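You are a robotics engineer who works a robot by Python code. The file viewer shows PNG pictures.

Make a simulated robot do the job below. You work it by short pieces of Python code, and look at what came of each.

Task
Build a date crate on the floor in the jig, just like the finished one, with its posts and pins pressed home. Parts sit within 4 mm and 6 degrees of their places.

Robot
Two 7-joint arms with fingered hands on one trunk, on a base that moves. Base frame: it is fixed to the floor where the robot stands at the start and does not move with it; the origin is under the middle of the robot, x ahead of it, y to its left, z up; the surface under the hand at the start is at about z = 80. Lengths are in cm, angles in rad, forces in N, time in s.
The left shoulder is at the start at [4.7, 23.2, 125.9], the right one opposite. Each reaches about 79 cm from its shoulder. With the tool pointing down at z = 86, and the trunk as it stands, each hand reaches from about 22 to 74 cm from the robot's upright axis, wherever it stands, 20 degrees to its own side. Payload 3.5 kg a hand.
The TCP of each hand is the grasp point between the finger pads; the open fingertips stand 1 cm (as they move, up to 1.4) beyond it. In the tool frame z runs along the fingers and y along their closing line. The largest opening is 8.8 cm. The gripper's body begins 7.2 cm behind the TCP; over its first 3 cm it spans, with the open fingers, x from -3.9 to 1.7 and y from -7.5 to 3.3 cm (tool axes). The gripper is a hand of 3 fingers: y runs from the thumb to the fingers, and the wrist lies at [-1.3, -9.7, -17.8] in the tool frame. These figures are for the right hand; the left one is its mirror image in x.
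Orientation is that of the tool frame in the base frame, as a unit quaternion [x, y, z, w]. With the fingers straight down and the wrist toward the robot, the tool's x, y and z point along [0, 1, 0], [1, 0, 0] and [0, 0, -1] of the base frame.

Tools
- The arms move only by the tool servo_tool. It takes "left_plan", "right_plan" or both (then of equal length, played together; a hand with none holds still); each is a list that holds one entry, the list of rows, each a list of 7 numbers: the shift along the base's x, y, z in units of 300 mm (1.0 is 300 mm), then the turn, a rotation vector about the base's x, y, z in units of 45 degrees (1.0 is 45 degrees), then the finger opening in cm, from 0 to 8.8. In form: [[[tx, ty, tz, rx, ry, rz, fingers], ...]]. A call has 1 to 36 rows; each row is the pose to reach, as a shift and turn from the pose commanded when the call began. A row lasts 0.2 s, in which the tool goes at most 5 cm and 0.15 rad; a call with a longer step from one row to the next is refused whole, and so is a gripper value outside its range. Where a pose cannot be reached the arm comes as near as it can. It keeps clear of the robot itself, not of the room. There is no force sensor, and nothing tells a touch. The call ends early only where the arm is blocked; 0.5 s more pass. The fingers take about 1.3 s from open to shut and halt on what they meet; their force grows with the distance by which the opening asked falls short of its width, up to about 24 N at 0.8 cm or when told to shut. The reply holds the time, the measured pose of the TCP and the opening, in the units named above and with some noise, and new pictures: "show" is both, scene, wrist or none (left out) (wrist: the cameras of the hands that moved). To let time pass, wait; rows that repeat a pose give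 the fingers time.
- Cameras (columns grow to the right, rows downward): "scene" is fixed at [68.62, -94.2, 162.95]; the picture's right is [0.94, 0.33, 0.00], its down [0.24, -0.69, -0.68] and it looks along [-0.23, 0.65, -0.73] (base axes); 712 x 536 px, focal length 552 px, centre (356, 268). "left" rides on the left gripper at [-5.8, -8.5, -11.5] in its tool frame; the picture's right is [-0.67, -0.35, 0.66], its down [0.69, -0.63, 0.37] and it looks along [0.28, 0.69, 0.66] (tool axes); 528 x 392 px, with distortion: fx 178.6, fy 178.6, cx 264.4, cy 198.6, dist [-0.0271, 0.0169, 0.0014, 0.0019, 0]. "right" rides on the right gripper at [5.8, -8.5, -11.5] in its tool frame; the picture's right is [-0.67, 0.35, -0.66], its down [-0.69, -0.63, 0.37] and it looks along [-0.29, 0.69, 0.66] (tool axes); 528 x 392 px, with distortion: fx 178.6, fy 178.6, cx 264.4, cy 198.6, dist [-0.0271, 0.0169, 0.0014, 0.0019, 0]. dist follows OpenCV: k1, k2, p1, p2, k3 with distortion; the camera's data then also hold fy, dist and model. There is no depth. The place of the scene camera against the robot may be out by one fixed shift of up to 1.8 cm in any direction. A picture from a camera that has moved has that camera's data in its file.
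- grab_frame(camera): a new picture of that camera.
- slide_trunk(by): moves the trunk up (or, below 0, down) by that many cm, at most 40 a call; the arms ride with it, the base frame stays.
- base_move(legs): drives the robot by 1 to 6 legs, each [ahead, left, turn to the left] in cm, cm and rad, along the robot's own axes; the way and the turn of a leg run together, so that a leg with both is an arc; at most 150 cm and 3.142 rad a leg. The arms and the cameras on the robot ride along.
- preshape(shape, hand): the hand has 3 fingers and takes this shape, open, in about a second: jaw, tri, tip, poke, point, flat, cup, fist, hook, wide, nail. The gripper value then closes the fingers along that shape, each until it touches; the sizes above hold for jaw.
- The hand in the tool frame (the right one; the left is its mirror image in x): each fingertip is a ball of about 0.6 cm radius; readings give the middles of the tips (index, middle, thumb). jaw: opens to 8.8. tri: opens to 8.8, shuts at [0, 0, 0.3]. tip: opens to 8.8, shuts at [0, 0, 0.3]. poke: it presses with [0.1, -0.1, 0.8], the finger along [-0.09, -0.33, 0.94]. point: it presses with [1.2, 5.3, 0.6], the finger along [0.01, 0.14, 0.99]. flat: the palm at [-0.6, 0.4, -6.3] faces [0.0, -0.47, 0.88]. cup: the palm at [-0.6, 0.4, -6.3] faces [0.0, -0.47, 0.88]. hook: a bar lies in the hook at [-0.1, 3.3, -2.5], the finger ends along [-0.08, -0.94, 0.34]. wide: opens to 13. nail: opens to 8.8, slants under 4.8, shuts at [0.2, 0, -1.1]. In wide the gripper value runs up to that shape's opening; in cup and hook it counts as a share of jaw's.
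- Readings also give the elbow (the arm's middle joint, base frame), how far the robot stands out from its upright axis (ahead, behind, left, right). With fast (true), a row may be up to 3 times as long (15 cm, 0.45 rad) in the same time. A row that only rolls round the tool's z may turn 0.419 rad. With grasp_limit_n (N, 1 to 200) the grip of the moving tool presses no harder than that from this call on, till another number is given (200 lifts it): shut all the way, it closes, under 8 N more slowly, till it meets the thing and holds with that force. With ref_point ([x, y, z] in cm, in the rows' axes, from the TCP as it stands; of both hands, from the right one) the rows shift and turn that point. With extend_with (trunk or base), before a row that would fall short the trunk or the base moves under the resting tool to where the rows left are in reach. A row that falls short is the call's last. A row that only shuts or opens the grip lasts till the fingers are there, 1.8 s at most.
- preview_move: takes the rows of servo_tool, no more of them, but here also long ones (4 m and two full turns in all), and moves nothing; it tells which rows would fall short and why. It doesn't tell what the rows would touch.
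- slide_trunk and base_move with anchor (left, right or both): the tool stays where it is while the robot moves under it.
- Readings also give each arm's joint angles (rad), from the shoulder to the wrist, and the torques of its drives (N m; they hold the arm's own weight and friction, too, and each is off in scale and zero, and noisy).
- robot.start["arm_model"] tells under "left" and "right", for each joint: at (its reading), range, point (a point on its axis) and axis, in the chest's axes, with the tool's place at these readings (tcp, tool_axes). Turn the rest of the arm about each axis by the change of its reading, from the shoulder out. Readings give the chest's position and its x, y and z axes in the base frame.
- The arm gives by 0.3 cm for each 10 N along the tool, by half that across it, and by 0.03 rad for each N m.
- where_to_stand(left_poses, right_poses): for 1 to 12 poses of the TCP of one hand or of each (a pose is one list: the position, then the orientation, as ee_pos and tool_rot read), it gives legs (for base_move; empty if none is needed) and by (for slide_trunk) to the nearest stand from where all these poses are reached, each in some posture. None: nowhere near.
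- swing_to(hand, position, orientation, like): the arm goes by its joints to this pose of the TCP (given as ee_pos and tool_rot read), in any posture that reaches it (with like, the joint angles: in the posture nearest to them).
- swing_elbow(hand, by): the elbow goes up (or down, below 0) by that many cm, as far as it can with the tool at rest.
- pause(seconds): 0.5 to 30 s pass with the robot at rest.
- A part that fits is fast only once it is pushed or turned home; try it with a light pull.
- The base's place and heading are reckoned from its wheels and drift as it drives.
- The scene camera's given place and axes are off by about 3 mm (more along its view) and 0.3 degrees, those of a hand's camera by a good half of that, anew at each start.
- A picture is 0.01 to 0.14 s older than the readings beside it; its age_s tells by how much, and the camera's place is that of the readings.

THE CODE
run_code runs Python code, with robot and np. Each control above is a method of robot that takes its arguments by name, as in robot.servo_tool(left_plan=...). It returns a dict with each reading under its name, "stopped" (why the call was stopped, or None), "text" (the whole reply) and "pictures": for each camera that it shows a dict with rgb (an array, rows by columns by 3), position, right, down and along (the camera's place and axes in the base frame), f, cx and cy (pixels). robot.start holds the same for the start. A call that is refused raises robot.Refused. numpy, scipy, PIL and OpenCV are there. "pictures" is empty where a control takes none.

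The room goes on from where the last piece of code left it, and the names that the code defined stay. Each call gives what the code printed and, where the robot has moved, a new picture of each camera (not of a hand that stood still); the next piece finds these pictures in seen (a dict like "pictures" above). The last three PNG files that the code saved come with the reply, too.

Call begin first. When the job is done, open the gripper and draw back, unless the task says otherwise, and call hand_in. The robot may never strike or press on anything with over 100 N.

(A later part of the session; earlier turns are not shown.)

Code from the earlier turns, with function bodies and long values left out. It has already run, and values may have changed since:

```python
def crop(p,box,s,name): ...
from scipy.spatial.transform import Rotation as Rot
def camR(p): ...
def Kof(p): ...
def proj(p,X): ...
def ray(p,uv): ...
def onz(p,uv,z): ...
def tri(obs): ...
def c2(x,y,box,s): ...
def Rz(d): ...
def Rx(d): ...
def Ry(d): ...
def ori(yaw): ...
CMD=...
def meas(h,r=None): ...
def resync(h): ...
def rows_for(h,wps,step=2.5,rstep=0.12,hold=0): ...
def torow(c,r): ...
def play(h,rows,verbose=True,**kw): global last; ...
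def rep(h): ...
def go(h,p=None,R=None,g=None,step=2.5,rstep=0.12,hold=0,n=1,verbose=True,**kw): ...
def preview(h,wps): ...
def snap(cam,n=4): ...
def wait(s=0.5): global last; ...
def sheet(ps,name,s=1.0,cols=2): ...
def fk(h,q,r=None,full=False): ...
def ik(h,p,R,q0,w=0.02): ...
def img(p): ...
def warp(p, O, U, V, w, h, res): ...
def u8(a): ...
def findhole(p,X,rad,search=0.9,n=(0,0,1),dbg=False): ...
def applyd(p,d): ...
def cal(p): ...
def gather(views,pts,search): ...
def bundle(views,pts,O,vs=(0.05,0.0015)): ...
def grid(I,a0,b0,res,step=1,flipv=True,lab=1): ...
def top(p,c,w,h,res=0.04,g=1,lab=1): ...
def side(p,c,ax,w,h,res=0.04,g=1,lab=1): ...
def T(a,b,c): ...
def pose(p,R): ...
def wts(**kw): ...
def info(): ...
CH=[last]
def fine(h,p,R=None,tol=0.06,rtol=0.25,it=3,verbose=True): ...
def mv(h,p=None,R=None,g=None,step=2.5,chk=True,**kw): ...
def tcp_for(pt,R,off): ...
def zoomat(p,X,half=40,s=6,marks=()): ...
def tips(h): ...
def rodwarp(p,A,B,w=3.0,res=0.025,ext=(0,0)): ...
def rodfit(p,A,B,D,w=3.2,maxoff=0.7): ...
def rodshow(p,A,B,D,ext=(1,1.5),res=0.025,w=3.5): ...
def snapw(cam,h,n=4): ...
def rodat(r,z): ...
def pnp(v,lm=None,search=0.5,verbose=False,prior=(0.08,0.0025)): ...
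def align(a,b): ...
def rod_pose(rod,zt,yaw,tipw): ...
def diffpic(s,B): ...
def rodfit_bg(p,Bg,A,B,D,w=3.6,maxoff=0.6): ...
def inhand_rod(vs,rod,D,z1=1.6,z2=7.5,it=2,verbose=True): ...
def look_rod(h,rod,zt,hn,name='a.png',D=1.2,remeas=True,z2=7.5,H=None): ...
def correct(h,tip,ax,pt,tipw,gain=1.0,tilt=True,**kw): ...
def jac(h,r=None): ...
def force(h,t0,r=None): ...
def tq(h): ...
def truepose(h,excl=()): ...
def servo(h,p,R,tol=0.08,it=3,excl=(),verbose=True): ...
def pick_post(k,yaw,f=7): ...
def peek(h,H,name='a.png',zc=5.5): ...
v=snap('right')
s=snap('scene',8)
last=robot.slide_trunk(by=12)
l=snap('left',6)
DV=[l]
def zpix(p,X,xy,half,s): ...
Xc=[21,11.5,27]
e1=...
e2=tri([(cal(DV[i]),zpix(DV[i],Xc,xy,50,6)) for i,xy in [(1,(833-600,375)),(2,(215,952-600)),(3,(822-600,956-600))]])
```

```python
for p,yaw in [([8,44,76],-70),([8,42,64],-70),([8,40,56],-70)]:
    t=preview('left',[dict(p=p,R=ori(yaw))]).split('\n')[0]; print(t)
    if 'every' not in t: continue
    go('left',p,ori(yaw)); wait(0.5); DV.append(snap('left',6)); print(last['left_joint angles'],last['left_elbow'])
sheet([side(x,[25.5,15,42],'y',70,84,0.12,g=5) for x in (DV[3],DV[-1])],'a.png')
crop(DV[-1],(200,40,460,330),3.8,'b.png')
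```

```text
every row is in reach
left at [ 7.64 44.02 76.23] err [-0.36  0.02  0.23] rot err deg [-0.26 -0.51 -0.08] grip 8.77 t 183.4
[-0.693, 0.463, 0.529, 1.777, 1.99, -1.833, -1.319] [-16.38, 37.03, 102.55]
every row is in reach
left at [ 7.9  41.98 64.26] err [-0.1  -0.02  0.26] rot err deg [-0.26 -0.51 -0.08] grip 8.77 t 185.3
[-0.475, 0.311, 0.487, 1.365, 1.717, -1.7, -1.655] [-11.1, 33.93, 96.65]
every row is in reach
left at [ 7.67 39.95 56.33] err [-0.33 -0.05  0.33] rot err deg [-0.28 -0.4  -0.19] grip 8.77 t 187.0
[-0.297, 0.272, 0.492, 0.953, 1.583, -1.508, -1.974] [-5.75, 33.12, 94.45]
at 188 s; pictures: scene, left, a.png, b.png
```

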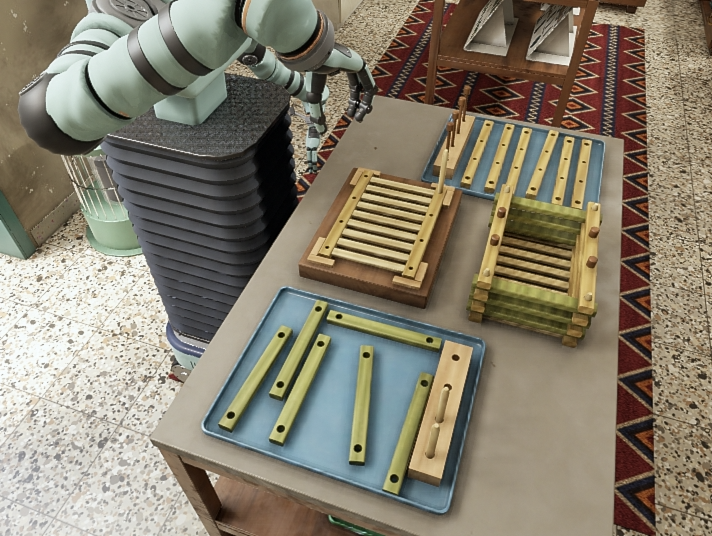

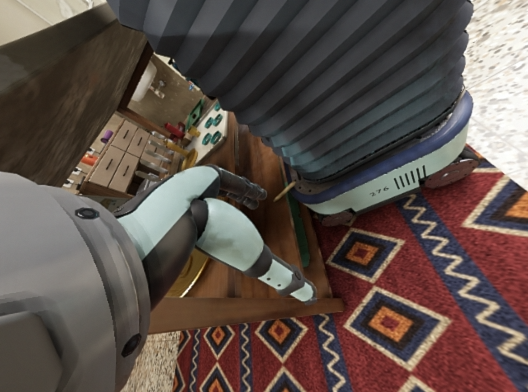

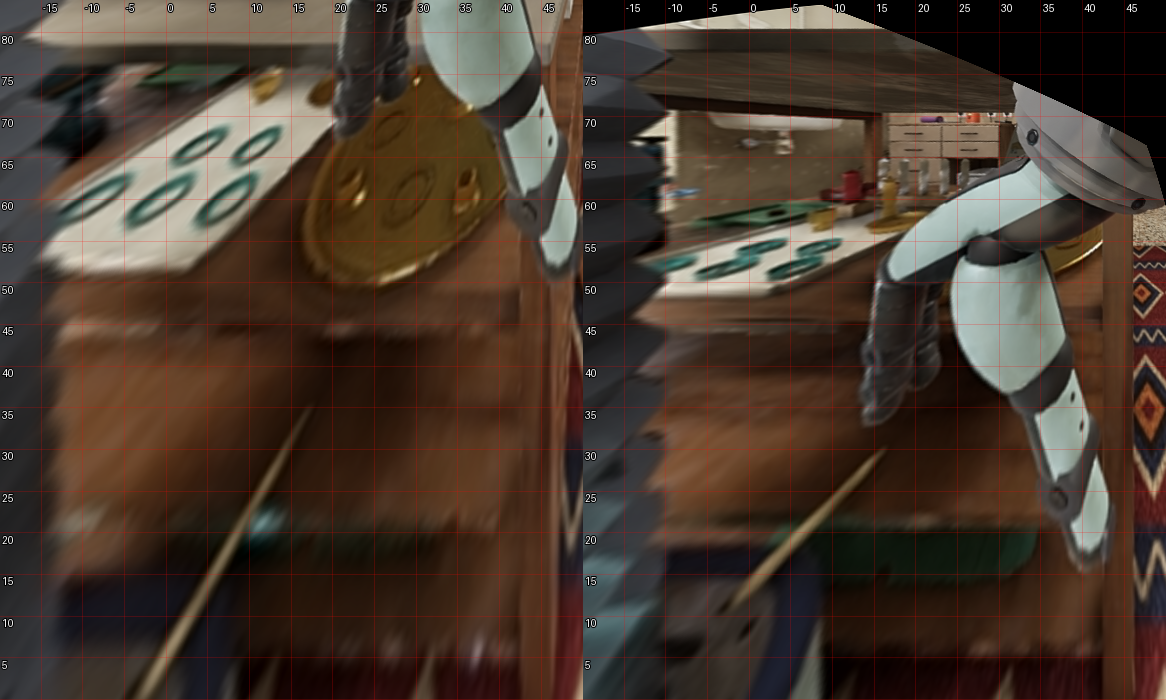

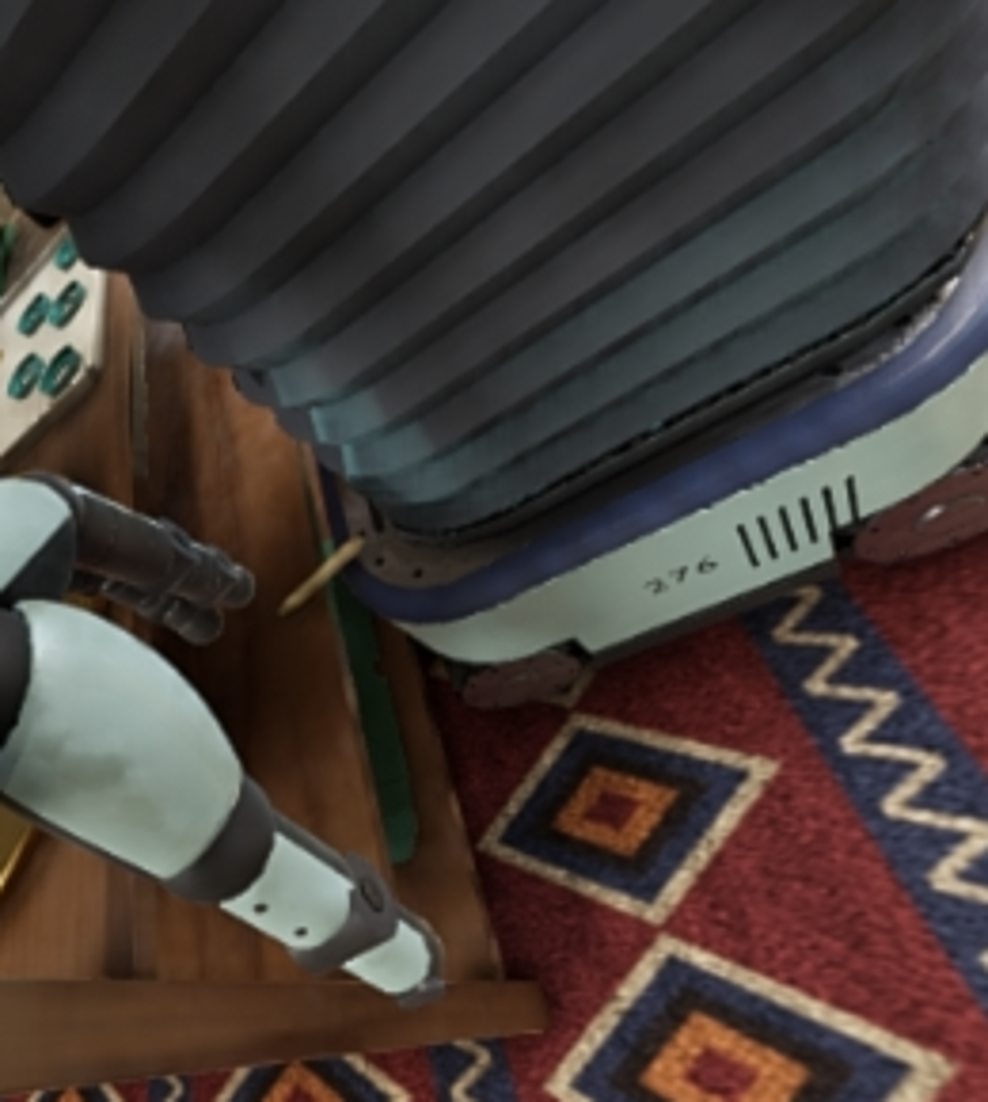

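```python
Xc=[24,12,26]
ims=[]
for x in DV[4:7]+[DV[0]]:
    z=zoomat(x,Xc,22,14); ims.append(u8(255*(z/255.)**0.65*1.15))
sheet(ims,'a.png')
```

```text
at 188 s; pictures: a.png
```

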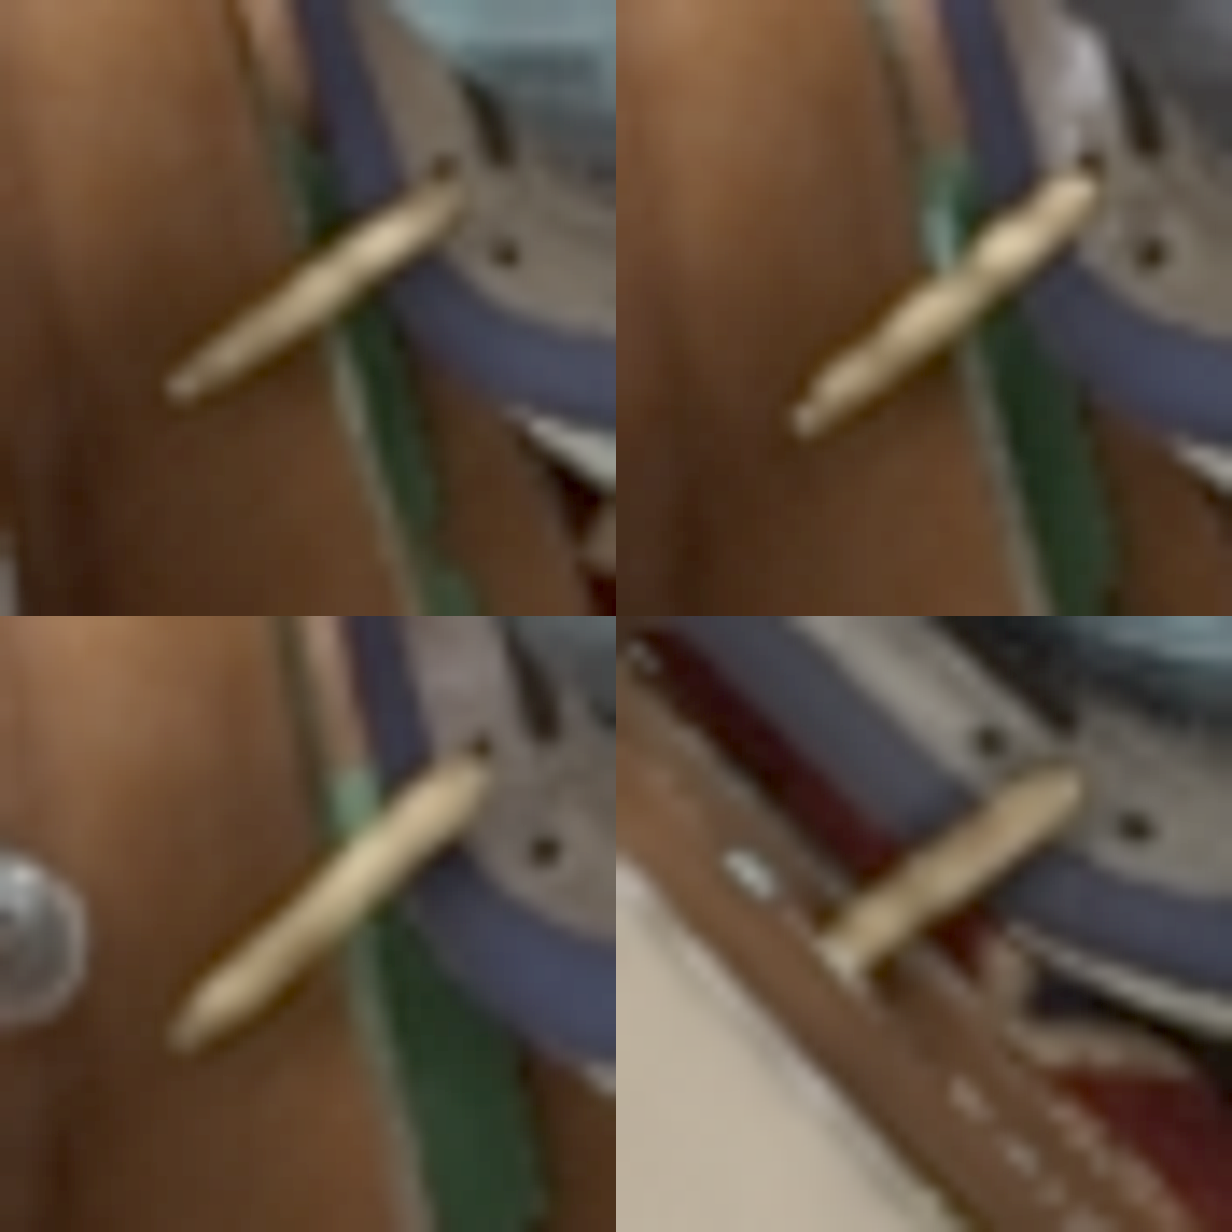

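```python
W4=DV[4:7]+[DV[0]]; of=[(0,0),(616,0),(0,616),(616,616)]
def zz(i,xy): return (cal(W4[i]),zpix(W4[i],Xc,(xy[0]-of[i][0],xy[1]-of[i][1]),22,14))
E1=tri([zz(0,(462,195)),zz(1,(1098,183)),zz(2,(488,766)),zz(3,(1084,780))]); print(E1)
E2=tri([zz(0,(168,394)),zz(1,(794,430)),zz(2,(172,1046)),(cal(DV[2]),zpix(DV[2],[21,11.5,27],(213,953-600),50,6))]); print(E2)
print('len',np.linalg.norm(E1[0]-E2[0]))
print('screw',tri([zz(0,(505,254)),zz(1,(1151,253)),zz(2,(543,850)),zz(3,(1134,828))]))
# shelf edge as a line along y
def line_y(obs):
    A=[];b=[]
    for p,uv in obs:
        d=ray(p,uv); n=np.array([d[2],-d[0]]); n/=np.linalg.norm(n); A.append(n); b.append(n@np.array(p['position'])[[0,2]])
    x=np.linalg.lstsq(np.array(A),np.array(b),rcond=None)[0]; return x,np.array(A)@x-b
print('shelf edge',line_y([zz(0,(345,400)),zz(0,(400,560)),zz(1,(975,400)),zz(1,(1030,580)),zz(2,(350,980)),zz(2,(398,1150))]))
```

```text
(array([18.34, 11.3 , 26.96]), [array([ 0.1, -0.2]), array([0., 0.]), array([-0.3,  0.4]), array([ 0. , -0.2])])
(array([30.07, 11.31, 23.82]), [array([0.5, 0. ]), array([-0. , -0.4]), array([-0.2,  0.1]), array([-0.3,  0.2])])
len 12.140728357311035
screw (array([18.37, 12.47, 24.92]), [array([ 0.1, -0.1]), array([-0.1,  0. ]), array([-0. ,  0.1]), array([ 0. , -0.1])])
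shelf edge (array([24.97, 22.67]), array([ 0.17, -0.08,  0.06, -0.21,  0.18, -0.13]))
at 188 s; pictures: none, as the robot has not moved
```

```python
mv('right',[52,-36,130],ori(20)); mv('left',[6,42,66],ori(-70))
for by in(-10,-9):
    last=robot.slide_trunk(by=by); print(last['stopped']); info(); CH.append(last)
resync('left');resync('right')
print(fk('left',last['left_joint angles'],full=True)[2])
```

```text
right at [ 51.9  -35.88 130.09] err [-0.1   0.12  0.09] rot err deg [ 0.35 -0.1  -0.05] grip 3.83 t 189.2
left at [ 5.68 41.97 66.16] err [-0.32 -0.03  0.16] rot err deg [-0.15 -0.49 -0.19] grip 8.77 t 190.6
None
chest [2.62, -0.11, 112.11] pitch 10.4 [-19.4, 26.0] base [-0.05, -0.06, 0.001] out [57.4, 23.0, 57.4, 55.9]
  left [5.68, 41.96, 55.88] [-0.63, 0.536, 0.23, 1.484, 1.936, -1.36, -1.773] elbow [-13.1, 38.68, 92.78]
  right [51.78, -35.87, 120.22] [1.567, 1.553, -0.675, 1.566, 2.321, -1.855, 0.733] elbow [21.2, -49.58, 120.9]
None
chest [6.68, 0.01, 102.14] pitch 18.3 [-10.4, 35.0] base [-0.05, -0.06, 0.001] out [57.4, 24.1, 57.5, 56.8]
  left [5.79, 42.01, 46.95] [-0.637, 0.576, 0.208, 1.525, 2.033, -1.255, -1.894] elbow [-11.6, 39.45, 85.5]
  right [51.62, -35.96, 111.34] [1.663, 1.696, -0.588, 1.672, 2.421, -1.909, 0.808] elbow [22.7, -51.03, 110.79]
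[[ 10.12  17.47 100.51]
 [  9.11  24.1  101.23]
 [  2.34  28.5   97.19]
 [-11.63  39.8   85.78]
 [ -8.37  44.55  78.11]
 [  3.32  51.74  64.35]
 [  4.49  48.63  59.96]]
at 194 s; pictures: scene, right, left
```

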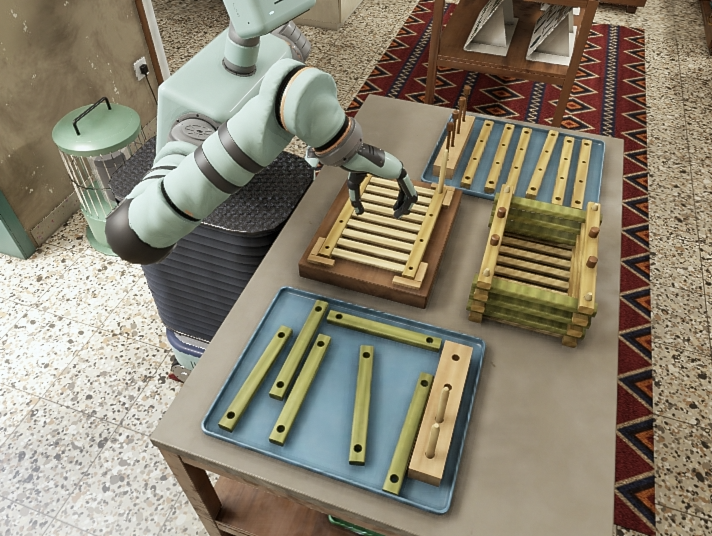

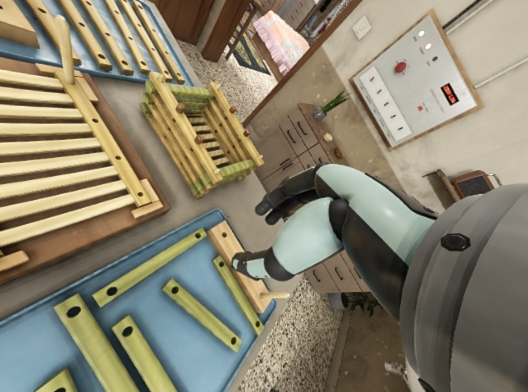

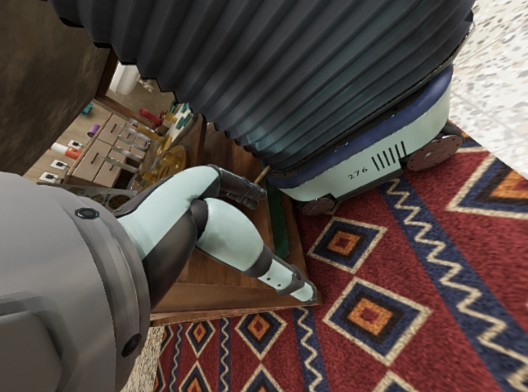

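```python
mv('right',[58,-38,116],ori(10))
for by in(-5,-5):
    last=robot.slide_trunk(by=by,anchor='both'); print(last['stopped']); info(); CH.append(last)
resync('left');resync('right')
print(fk('left',last['left_joint angles'],full=True)[2])
```

```text
right at [ 58.28 -38.06 115.81] err [ 0.28 -0.06 -0.19] rot err deg [-0.01  0.16  0.14] grip 3.83 t 196.0
None
chest [9.47, -0.0, 96.19] pitch 23.9 [-5.4, 40.0] base [-0.05, -0.06, 0.001] out [64.0, 24.7, 57.5, 51.1]
  left [5.84, 42.07, 46.96] [-0.773, 0.602, 0.293, 1.74, 2.121, -1.244, -1.88] elbow [-11.92, 39.89, 85.58]
  right [58.28, -38.13, 115.89] [2.3, 1.384, -0.777, 1.112, 2.414, -2.463, 1.065] elbow [32.68, -44.02, 109.91]
None
chest [12.42, 0.12, 89.84] pitch 30.2 [-0.4, 45.0] base [-0.06, -0.06, 0.001] out [63.9, 25.2, 57.5, 48.1]
  left [5.79, 42.01, 46.88] [-0.906, 0.586, 0.415, 1.906, 2.238, -1.267, -1.911] elbow [-11.7, 38.94, 85.07]
  right [58.26, -38.1, 115.85] [2.742, 1.285, -0.935, 0.838, 2.564, -2.761, 1.194] elbow [35.0, -40.57, 107.95]
[[ 15.45  17.58  87.53]
 [ 14.46  24.1   88.94]
 [  6.37  28.1   88.59]
 [-11.6   39.08  85.53]
 [ -8.35  44.34  78.19]
 [  3.1   51.8   64.37]
 [  4.29  48.67  60.  ]]
at 199 s; pictures: scene, right
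```

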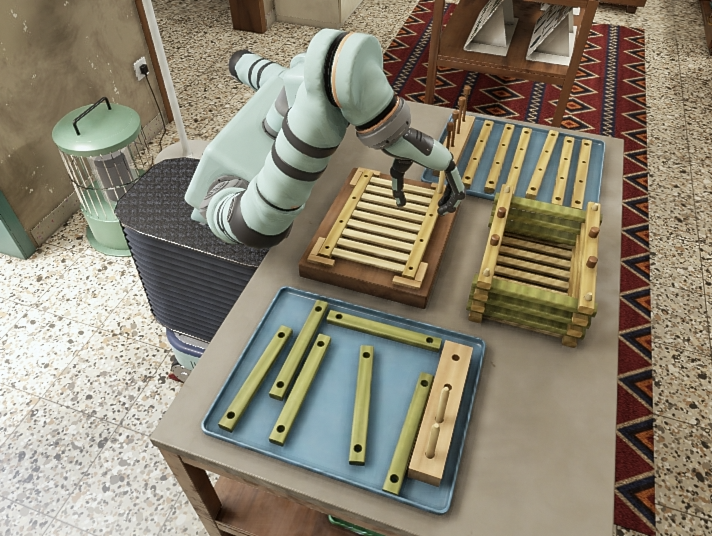

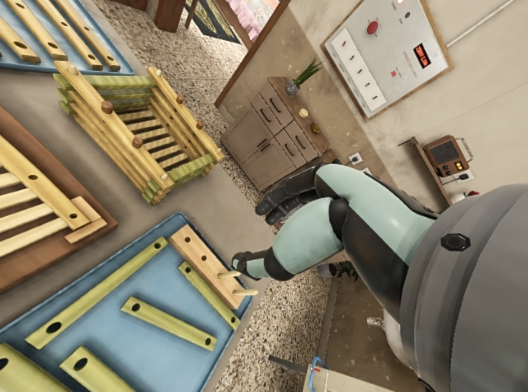

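```python
ims=[]
for shp in('tip','tri','nail'):
    last=robot.preshape(shape=shp,hand='left'); CMD['left']['g']=8.8
    for g in ((3,1.2,0) if shp!='nail' else (4.8,3,2.2,1.2,0.5,0)):
        go('left',g=g,verbose=False); print(shp,g,last['left_grip_width'],last['left_fingertips'])
        if g in(1.2,) or (shp=='nail' and g in(3,0)): ims.append(u8(255*(snap('left',2)['rgb'][140:320,130:330]/255.)**0.6))
sheet(ims,'a.png',2.4,cols=3)
print(proj(cal(snap('left',1)),E1[0]))
```

```text
tip 3 3.13 [[-0.05, 2.05, 0.24], [0.67, -0.32, -4.0], [-0.03, -2.28, 0.17]]
tip 1.2 1.3 [[-0.15, 0.86, 0.26], [0.67, -0.32, -4.0], [0.06, -1.07, 0.16]]
tip 0 0.01 [[-0.12, 0.3, 0.31], [0.74, -0.34, -4.03], [0.09, -0.28, 0.23]]
tri 3 3.01 [[-0.7, 1.91, 0.39], [0.74, 1.99, 0.31], [0.02, -2.13, 0.15]]
tri 1.2 1.34 [[-0.77, 1.03, 0.28], [0.86, 1.09, 0.22], [0.07, -1.15, 0.21]]
tri 0 0.03 [[-0.72, 0.1, 0.32], [0.66, 0.11, 0.32], [-0.07, -0.44, 0.41]]
nail 4.8 4.87 [[0.08, 2.95, -0.92], [0.79, -0.47, -3.94], [-0.04, -3.0, -1.11]]
nail 3 3.01 [[-0.13, 2.12, -1.15], [0.79, -0.47, -3.94], [-0.14, -2.22, -1.12]]
nail 2.2 2.25 [[-0.24, 1.77, -1.1], [0.71, -0.32, -3.97], [-0.12, -1.68, -1.28]]
nail 1.2 1.08 [[-0.31, 1.07, -1.08], [0.71, -0.32, -3.97], [-0.19, -1.19, -1.23]]
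nail 0.5 0.49 [[-0.31, 0.78, -1.14], [0.67, -0.43, -4.02], [-0.24, -0.8, -1.17]]
nail 0 0.0 [[-0.4, 0.34, -1.13], [0.71, -0.45, -4.17], [-0.25, -0.44, -1.21]]
[271.12 165.71]
at 218 s; pictures: scene, left, a.png
```

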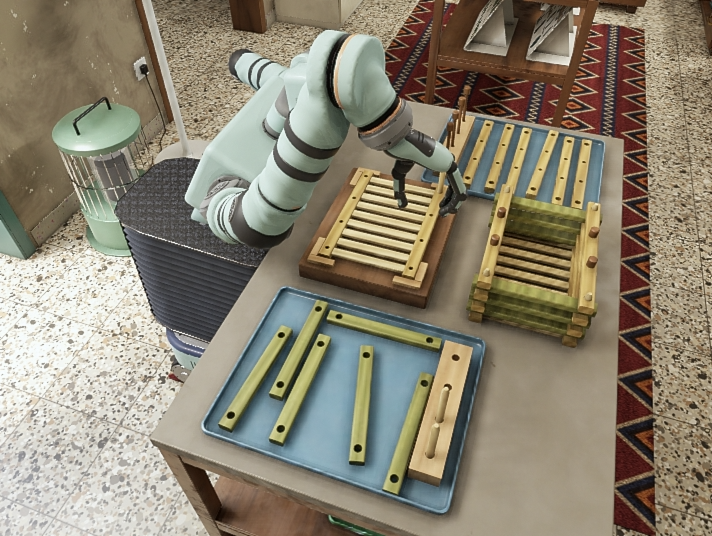

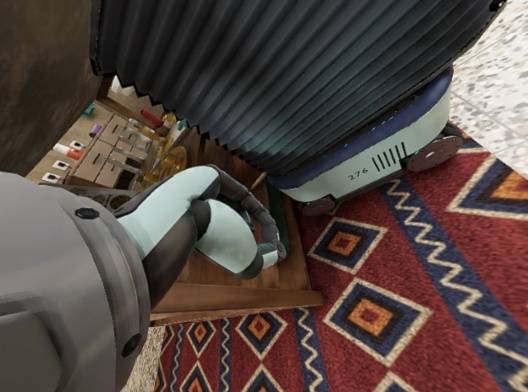

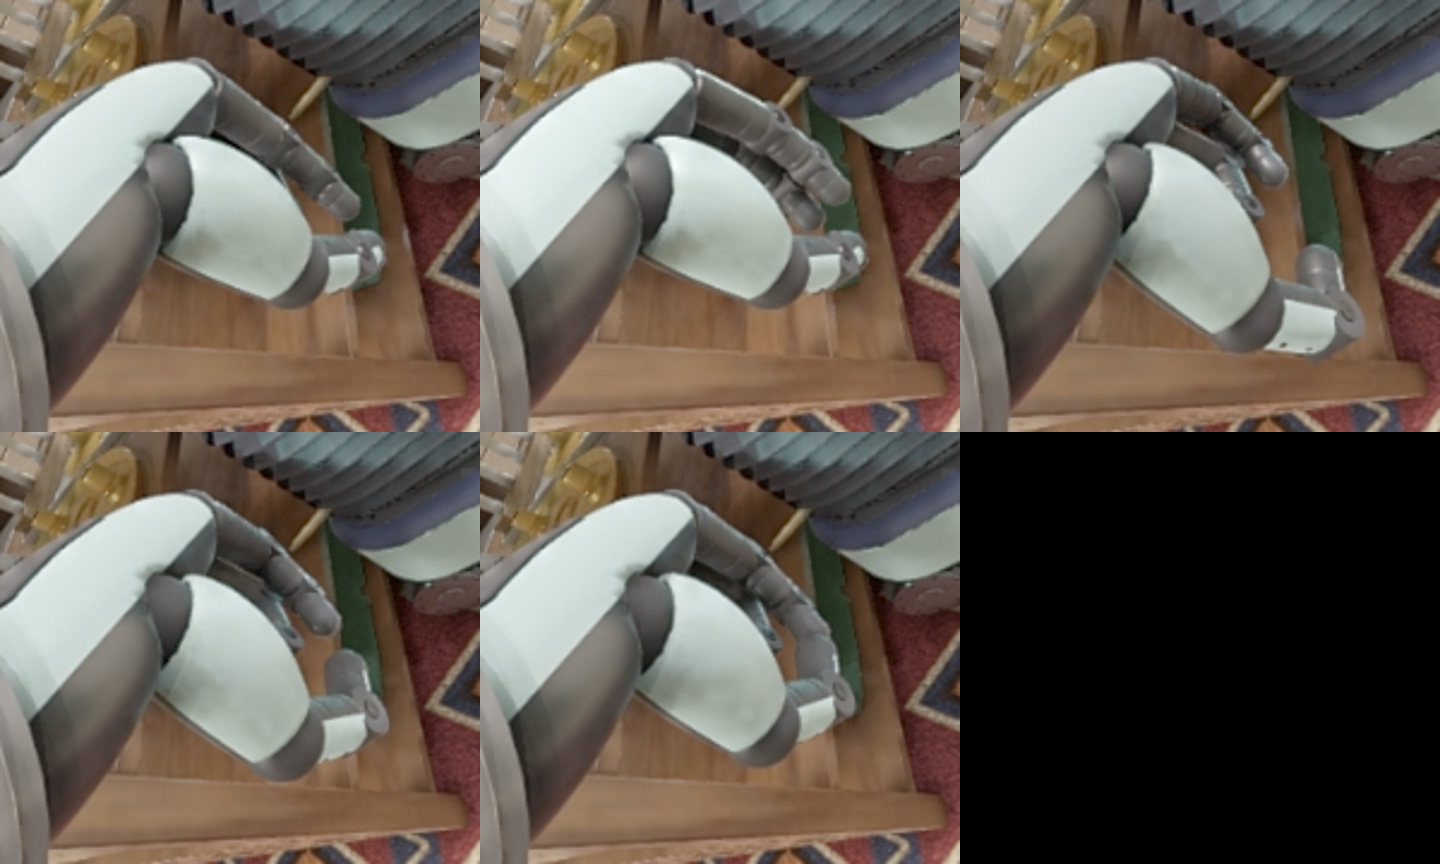

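```python
last=robot.preshape(shape='tri',hand='left'); CMD['left']['g']=8.8; go('left',g=3.0,verbose=False)
def boxd(P_,lo,hi):
    P_=np.atleast_2d(P_); d=np.maximum(np.maximum(np.array(lo)-P_,P_-np.array(hi)),0); ins=np.minimum(np.max(np.maximum(np.array(lo)-P_,P_-np.array(hi)),axis=1),0)
    return np.linalg.norm(d,axis=1)+ins
TAB={'top':([24.4,-66,76],[94,46,80.2]),'upper':([25,-66,44],[94,46,46.8]),'mid':([25,-66,21],[94,46,23.4]),'leg':([25,41.5,0],[31,46,80])}
def spheres(h,q,r=None,g=3.0):
    p,R,P_,A_=fk(h,q,r,full=True); S=[]
    sh,el,wr=P_[1],P_[3],P_[5]
    for t in np.linspace(0,1,9): S.append(('upperarm',sh+(el-sh)*t,5.2))
    for t in np.linspace(0,1,11): S.append(('forearm',el+(wr-el)*t,4.8))
    S.append(('wrist',wr,5.8)); m=-1 if h=='left' else 1
    for n,c,rad in [('flange',[-1.3,-6.2,-13.6],4.3),('cam',[5.8,-8.5,-11.5],2.8),('body',[-1,-3.5,-9],3.6),('body',[-1,0.5,-7.5],2.8),('thenar',[0.3,-3.5,-5],2.0),('thumb',[0,-g/2-1.8,-1.8],1.0),('fing',[0.7,g/2+2.6,-1.5],0.9),('fing',[-0.9,g/2+2.6,-1.5],0.9),('fing',[0,3.2,-5],1.8)]:
        S.append((n,p+R@(np.array(c)*[m,1,1]),rad))
    return S
def clear(h,q,obs,r=None,g=3.0):
    out=[]
    for n,c,rad in spheres(h,q,r,g):
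        for k,(lo,hi) in obs.items(): out.append((round(float(boxd(c,lo,hi)[0]-rad),1),n,k))
    out.sort(); seen_=set(); res=[]
    for o in out:
        if o[1:] not in seen_: seen_.add(o[1:]); res.append(o)
    return res[:4]
RA=E1[0].copy(); RB=E2[0].copy(); rd=(RB-RA)/np.linalg.norm(RB-RA)
def grasp_pose(xg,phi,psi,zoff=0.25):
    c=RA+rd*(xg-RA[0])/rd[0]
    x=rd; y=np.array([0,-1.,0]); y-=x*(x@y); y/=np.linalg.norm(y); R=np.c_[x,y,np.cross(x,y)]
    R=Rot.from_rotvec(-x*np.radians(phi)).as_matrix()@R
    R=Rot.from_rotvec(R[:,1]*np.radians(psi)).as_matrix()@R
    return c-R@[0,0,zoff],R
qn=np.array(last['left_joint angles'])
for xg in(23,24):
  for phi in(10,20,30,40):
    for psi in(10,20,30):
        p,R=grasp_pose(xg,phi,psi); q,e,m=ik('left',p,R,qn); P_=fk('left',q,full=True)[2]
        print(xg,phi,psi,'e',round(e,1),'wr',P_[5],'el',P_[3],clear('left',q,TAB)[:2],preview('left',[dict(p=p-R[:,2]*3+[-4,9,4],R=R),dict(p=p,R=R)]).split('\n')[0][20:130])
```

```text
23 10 10 e 0.0 wr [25.32 23.97 41.68] el [ 9.39 37.97 61.06] [(-3.5, 'forearm', 'upper'), (-3.5, 'wrist', 'upper')]  short: row 2 (row 2: the arm would meet the robot's body; short by 1.0 cm and 0.0 rad; no clear posture reach
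23 10 20 e 0.0 wr [22.18 23.86 41.91] el [12.08 41.2  62.47] [(-2.3, 'wrist', 'upper'), (-1.3, 'forearm', 'upper')]  short: row 2 (row 2: the arm would meet the robot's body; short by 1.2 cm and 0.0 rad; no clear posture reach
23 10 30 e 0.0 wr [19.05 23.67 41.6 ] el [ 6.11 38.61 62.45] [(0.6, 'wrist', 'upper'), (1.6, 'forearm', 'upper')]  short: row 2 (row 2: the arm would meet the robot's body; short by 1.2 cm and 0.0 rad; no clear posture reach
23 20 10 e 0.0 wr [24.68 26.56 39.32] el [ 5.86 33.03 60.03] [(-1.4, 'forearm', 'upper'), (-1.1, 'wrist', 'upper')]  short: row 2 (row 2: the arm would meet the robot's body; short by 1.8 cm and 0.0 rad; no clear posture reach
23 20 20 e 0.0 wr [21.55 26.35 39.57] el [ 3.16 32.12 60.87] [(-0.2, 'wrist', 'upper'), (0.8, 'forearm', 'upper')]  short: row 2 (row 2: the arm would meet the robot's body; short by 1.9 cm and 0.0 rad; no clear posture reach
23 20 30 e 0.0 wr [18.43 25.96 39.31] el [ 0.65 29.73 61.56] [(2.3, 'wrist', 'upper'), (3.2, 'thumb', 'mid')]  short: row 2 (row 2: the arm would meet the robot's body; short by 2.1 cm and 0.0 rad; no clear posture reach
23 30 10 e 0.0 wr [23.94 28.68 36.56] el [ 6.17 29.92 59.1 ] [(0.7, 'forearm', 'upper'), (1.7, 'wrist', 'upper')]  short: row 2 (row 2: the arm would meet the robot's body; short by 2.5 cm and 0.0 rad; no clear posture reach
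23 30 20 e 0.0 wr [20.82 28.38 36.86] el [ 3.63 28.79 59.87] [(2.5, 'wrist', 'upper'), (2.7, 'thumb', 'mid')]  short: row 2 (row 2: the arm would meet the robot's body; short by 2.6 cm and 0.0 rad; no clear posture reach
23 30 30 e 0.0 wr [17.73 27.82 36.68] el [ 1.73 26.82 60.52] [(2.9, 'thumb', 'mid'), (4.5, 'wrist', 'upper')]  short: row 2 (row 2: the arm would meet the robot's body; short by 2.8 cm and 0.0 rad; no clear posture reach
23 40 10 e 0.0 wr [23.12 30.28 33.49] el [ 8.45 27.65 58.05] [(2.1, 'thumb', 'mid'), (2.2, 'forearm', 'upper')]  short: row 3 (row 3: the arm would meet the robot's body; short by 3.2 cm and 0.0 rad; no clear posture reach
23 40 20 e 0.0 wr [20.01 29.89 33.84] el [ 5.96 26.63 58.69] [(2.4, 'thumb', 'mid'), (3.6, 'thenar', 'mid')]  short: row 3 (row 3: the arm would meet the robot's body; short by 3.4 cm and 0.0 rad; no clear posture reach
23 40 30 e 0.0 wr [16.95 29.17 33.77] el [ 4.28 25.04 59.22] [(2.7, 'thumb', 'mid'), (4.1, 'thenar', 'mid')]  short: row 3 (row 3: the arm would meet the robot's body; short by 3.4 cm and 0.0 rad; no clear posture reach
24 10 10 e 0.0 wr [26.32 23.97 41.41] el [ 9.72 37.36 60.66] [(-4.1, 'forearm', 'upper'), (-3.2, 'wrist', 'upper')]  short: row 2 (row 2: the arm would meet the robot's body; short by 1.6 cm and 0.0 rad; no clear posture reach
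24 10 20 e 0.0 wr [23.18 23.87 41.64] el [10.41 39.78 61.86] [(-2.8, 'wrist', 'upper'), (-1.8, 'forearm', 'upper')]  short: row 2 (row 2: the arm would meet the robot's body; short by 1.7 cm and 0.0 rad; no clear posture reach
24 10 30 e 0.0 wr [20.05 23.67 41.33] el [ 6.33 38.07 62.06] [(-0.2, 'wrist', 'upper'), (0.8, 'forearm', 'upper')]  short: row 2 (row 2: the arm would meet the robot's body; short by 1.7 cm and 0.0 rad; no clear posture reach
24 20 10 e 0.0 wr [25.68 26.56 39.05] el [ 6.67 32.78 59.67] [(-1.7, 'forearm', 'upper'), (-0.8, 'wrist', 'upper')]  short: row 2 (row 2: the arm would meet the robot's body; short by 2.3 cm and 0.0 rad; no clear posture reach
24 20 20 e 0.0 wr [22.55 26.35 39.31] el [ 3.96 31.98 60.47] [(-0.5, 'wrist', 'upper'), (0.2, 'forearm', 'upper')]  short: row 2 (row 2: the arm would meet the robot's body; short by 2.5 cm and 0.0 rad; no clear posture reach
24 20 30 e 0.0 wr [19.43 25.96 39.04] el [ 1.44 29.74 61.12] [(1.7, 'wrist', 'upper'), (2.4, 'thumb', 'mid')]  short: row 2 (row 2: the arm would meet the robot's body; short by 2.5 cm and 0.0 rad; no clear posture reach
24 30 10 e 0.0 wr [24.94 28.68 36.29] el [ 7.08 29.75 58.77] [(0.0, 'forearm', 'upper'), (1.6, 'thumb', 'mid')]  short: row 2 (row 2: the arm would meet the robot's body; short by 3.0 cm and 0.0 rad; no clear posture reach
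24 30 20 e 0.0 wr [21.82 28.38 36.59] el [ 4.49 28.71 59.5 ] [(1.8, 'thumb', 'mid'), (2.3, 'forearm', 'upper')]  short: row 2 (row 2: the arm would meet the robot's body; short by 3.2 cm and 0.0 rad; no clear posture reach
24 30 30 e 0.0 wr [18.73 27.82 36.41] el [ 2.53 26.83 60.12] [(2.0, 'thumb', 'mid'), (3.8, 'thenar', 'mid')]  short: row 2 (row 2: the arm would meet the robot's body; short by 3.3 cm and 0.0 rad; no clear posture reach
24 40 10 e 0.0 wr [24.12 30.28 33.22] el [ 9.48 27.48 57.78] [(1.2, 'thumb', 'mid'), (1.5, 'forearm', 'upper')]  short: row 3 (row 3: the arm would meet the robot's body; short by 3.8 cm and 0.0 rad; no clear posture reach
24 40 20 e 0.0 wr [21.01 29.89 33.58] el [ 6.9  26.54 58.37] [(1.4, 'thumb', 'mid'), (2.8, 'thenar', 'mid')]  short: row 3 (row 3: the arm would meet the robot's body; short by 3.8 cm and 0.0 rad; no clear posture reach
24 40 30 e 0.0 wr [17.95 29.17 33.5 ] el [ 5.15 25.01 58.88] [(1.7, 'thumb', 'mid'), (3.2, 'thenar', 'mid')]  short: row 3 (row 3: the arm would meet the robot's body; short by 4.0 cm and 0.0 rad; no clear posture reach
at 221 s; pictures: scene, left
```

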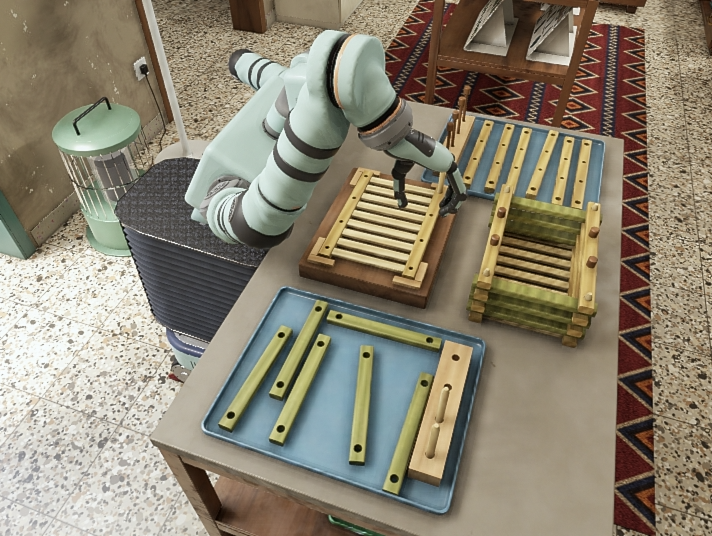

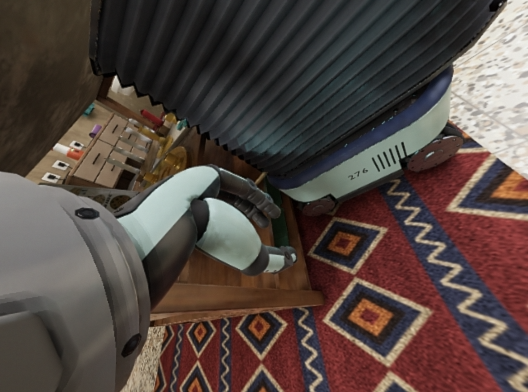

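```python
p,R=grasp_pose(24,30,20); print(preview('left',[dict(p=p+[-4,12,6],R=R),dict(p=p+[0,0,6]),dict(p=p,R=R)]))
import re
def short(h,wps):
    t=preview(h,wps).split('\n')[0]
    if 'every' in t: return 0.0,''
    m=re.search(r'\(row \d+: (.*?); short by ([\d.]+) cm and ([\d.]+)',t)
    return (float(m.group(2)),m.group(1)[-14:]) if m else (99,t)
for xg in(21,23,25,26,27,28,29):
    out=[]
    for phi,psi in[(10,30),(20,30),(30,20),(30,35),(45,20),(60,20)]:
        p,R=grasp_pose(xg,phi,psi); out.append(short('left',[dict(p=p+[-4,14,6],R=R),dict(p=p+[0,0,6]),dict(p=p,R=R)])[0])
    print(xg,out)
```

```text
left hand would fall short: row 3 (row 3: the arm would meet the robot's body; short by 1.5 cm and 0.0 rad; no clear posture reaches the last pose from here; it does with the base -7.1 cm ahead and 7.1 to the left; with extend_with the robot looks for a place from which the rows are in reach)
left fingertips at the last pose, as now bent (base frame): [[23.6, 9.3, 26.6], [25.0, 9.6, 26.7], [23.7, 13.2, 24.6]]
21 [8.0, 5.8, 4.4, 5.8, 3.5, 2.2]
23 [5.2, 4.5, 1.4, 4.0, 1.6, 1.7]
25 [0.0, 0.0, 0.0, 0.4, 1.0, 1.8]
26 [0.0, 0.0, 0.0, 0.0, 0.0, 1.7]
27 [0.0, 0.0, 0.0, 0.0, 0.0, 2.1]
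28 [0.0, 0.0, 0.0, 0.0, 0.0, 2.4]
29 [0.0, 0.0, 0.0, 0.0, 0.0, 2.9]
at 221 s; pictures: scene
```

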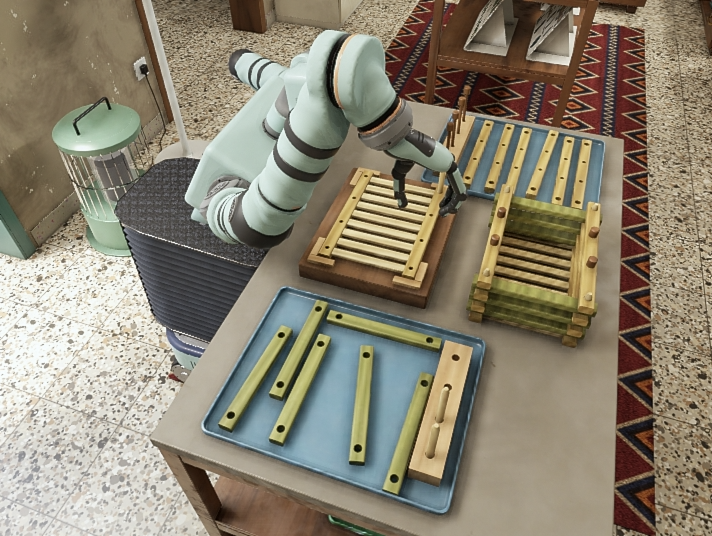

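```python
def safe_go(h,p,R,obs,maxstep=4,minclear=1.0,g=None,ignore=()):
    p=np.array(p,float); p0=CMD[h]['p'].copy(); R0=CMD[h]['R'].copy(); rv=Rot.from_matrix(R@R0.T).as_rotvec()
    n=max(1,int(np.ceil(np.linalg.norm(p-p0)/maxstep)),int(np.ceil(np.linalg.norm(rv)/0.2)))
    t=preview(h,[dict(p=p,R=R)]).split('\n')[0]
    if 'every' not in t: raise RuntimeError(t)
    for i in range(1,n+1):
        pi=p0+(p-p0)*i/n; Ri=Rot.from_rotvec(rv*i/n).as_matrix()@R0
        q,e,m=ik(h,pi,Ri,np.array(last[h+'_joint angles']),w=0.0005); c=[x for x in clear(h,q,obs,g=CMD[h]['g']) if x[1] not in ignore]
        if c[0][0]<minclear: raise RuntimeError(('too close',c,pi))
        r=go(h,pi,Ri,g,step=1.5,rstep=0.08,verbose=False)
        if r['stopped']: raise RuntimeError('stopped')
    rep(h); print('  q',last[h+'_joint angles'],'elbow',last[h+'_elbow'],clear(h,last[h+'_joint angles'],obs,g=CMD[h]['g']),'chest',last['chest position'])
pg,Rg=grasp_pose(25.4,30,28)
print(pg,ik('left',pg,Rg,qn)[0],clear('left',ik('left',pg,Rg,qn)[0],TAB))
FV=[]
for d in([-12,24,12],[-7,17,5],[-2,10,3]):
    safe_go('left',pg+d,Rg,TAB); wait(0.5); FV.append(snap('left',6))
def gam(a,g=0.65): return u8(255*(np.asarray(a)/255.)**g)
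sheet([gam(zoomat(x,pg,55,5,[[RA,RB]])) for x in FV],'a.png')
```

```text
[25.34 11.41 25.29] [ 0.04  0.11 -0.01  1.21  1.98 -1.27 -2.17] [(0.9, 'thumb', 'mid'), (2.8, 'thenar', 'mid'), (3.2, 'wrist', 'upper'), (3.3, 'forearm', 'upper')]
left at [13.31 35.36 37.42] err [-0.03 -0.05  0.13] rot err deg [-0.12  0.17 -0.43] grip 2.98 t 224.7
  q [-0.38, 0.581, 0.169, 1.37, 2.627, -1.71, -2.14] elbow [-3.95, 40.42, 70.96] [(7.0, 'upperarm', 'top'), (10.0, 'body', 'upper'), (10.1, 'body', 'leg'), (10.5, 'fing', 'upper')] chest [12.44, -0.05, 89.66]
left at [18.29 28.3  30.68] err [-0.05 -0.11  0.39] rot err deg [-0.04  0.23 -0.2 ] grip 2.98 t 228.1
  q [-0.169, 0.433, 0.079, 1.251, 2.407, -1.564, -2.176] elbow [-0.4, 37.05, 64.83] [(5.9, 'flange', 'leg'), (5.9, 'wrist', 'leg'), (6.3, 'wrist', 'upper'), (6.6, 'upperarm', 'top')] chest [12.46, -0.07, 89.66]
left at [23.25 21.49 28.57] err [-0.09  0.08  0.28] rot err deg [ 0.07  0.33 -0.32] grip 2.98 t 231.1
  q [-0.066, 0.347, -0.012, 1.302, 2.238, -1.379, -2.135] elbow [2.03, 34.24, 62.08] [(1.5, 'wrist', 'leg'), (2.3, 'wrist', 'upper'), (2.5, 'forearm', 'leg'), (3.3, 'forearm', 'upper')] chest [12.55, 0.06, 89.56]
at 232 s; pictures: scene, left, a.png
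```

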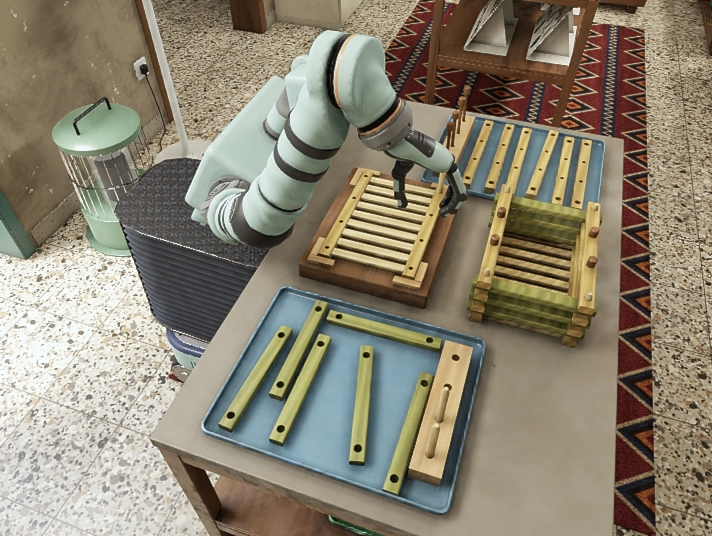

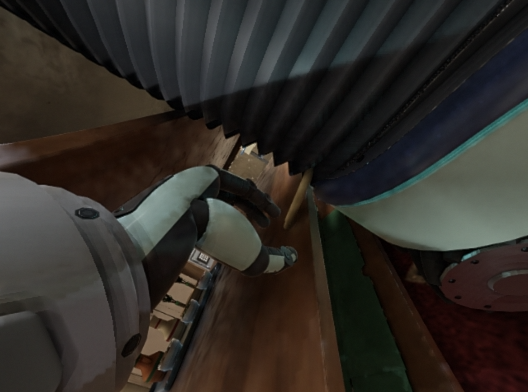

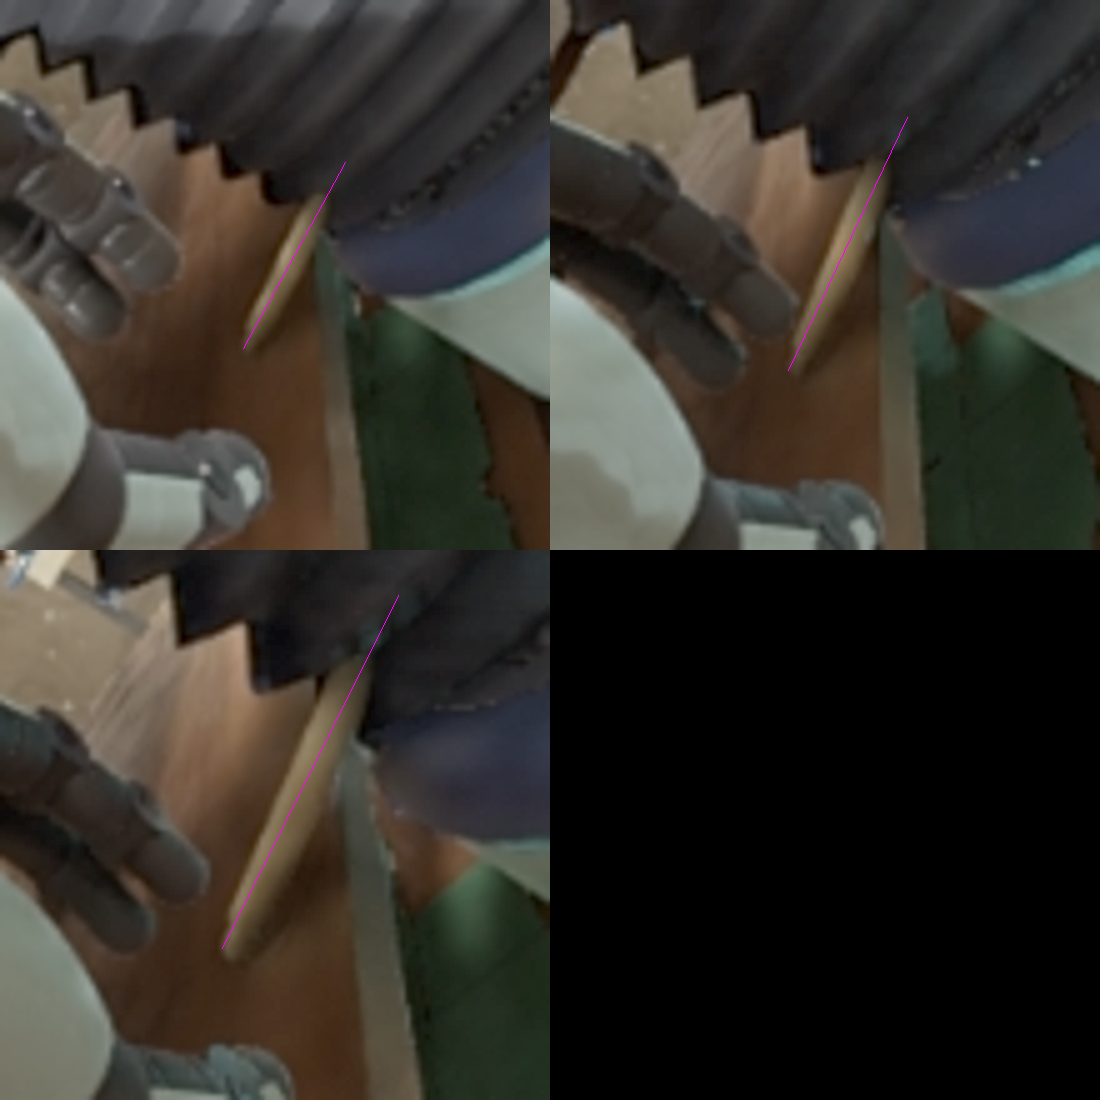

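```python
safe_go('left',pg+[-0.5,4,3.5],Rg,TAB); wait(0.5); FV.append(snap('left',6))
safe_go('left',pg+[0,1.2,2.5],Rg,TAB); wait(0.5); FV.append(snap('left',6))
def fitline_x(vs,A,B,x1,x2,D=1.2,wts_=None):
    at=lambda x: A+(B-A)*(x-A[0])/(B[0]-A[0]); Am=[];bm=[]
    for k,v in enumerate(vs):
        f=rodfit(v,at(x1),at(x2),D,maxoff=0.5); n=f['n']; w=1/(0.07+0.002*np.linalg.norm(f['o']-at(x1))); print(np.round([f['a'],f['b'],f['d'],f['sc']],2),n)
        for s_,x in((0,x1),(1,x2)):
            Am.append(w*np.array([n[1]*(1-s_),n[2]*(1-s_),n[1]*s_,n[2]*s_])); bm.append(w*(n@f['o']-n[0]*x))
    Am=np.array(Am);bm=np.array(bm); u=np.linalg.lstsq(Am,bm,rcond=None)[0]; print('res',Am@u-bm)
    P1=np.array([x1,u[0],u[1]]);P2=np.array([x2,u[2],u[3]]); return P1+(P2-P1)*(A[0]-x1)/(x2-x1),P1+(P2-P1)*(B[0]-x1)/(x2-x1)
A2,B2=fitline_x([DV[5],DV[6]]+FV[:4],RA,RB,23,28); print(A2,B2)
sheet([gam(rodshow(x,A2,B2,1.2,ext=(0.5,1),w=5)) for x in [DV[6]]+FV],'a.png',1.1,cols=6)
```

```text
Traceback (most recent call last):
  File "code56", line 2, in <module>
    safe_go('left',pg+[-0.5,4,3.5],Rg,TAB); wait(0.5); FV.append(snap('left',6))
    ~~~~~~~^^^^^^^^^^^^^^^^^^^^^^^^^^^^^^^
  File "code55", line 10, in safe_go
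    if c[0][0]<minclear: raise RuntimeError(('too close',c,pi))
                         ^^^^^^^^^^^^^^^^^^^^^^^^^^^^^^^^^^^^^^
RuntimeError: ('too close', [(0.7, 'wrist', 'upper'), (1.7, 'forearm', 'upper'), (2.8, 'flange', 'upper'), (4.4, 'thumb', 'mid')], array([24.84, 15.41, 28.79]))
at 233 s; pictures: scene, left
```

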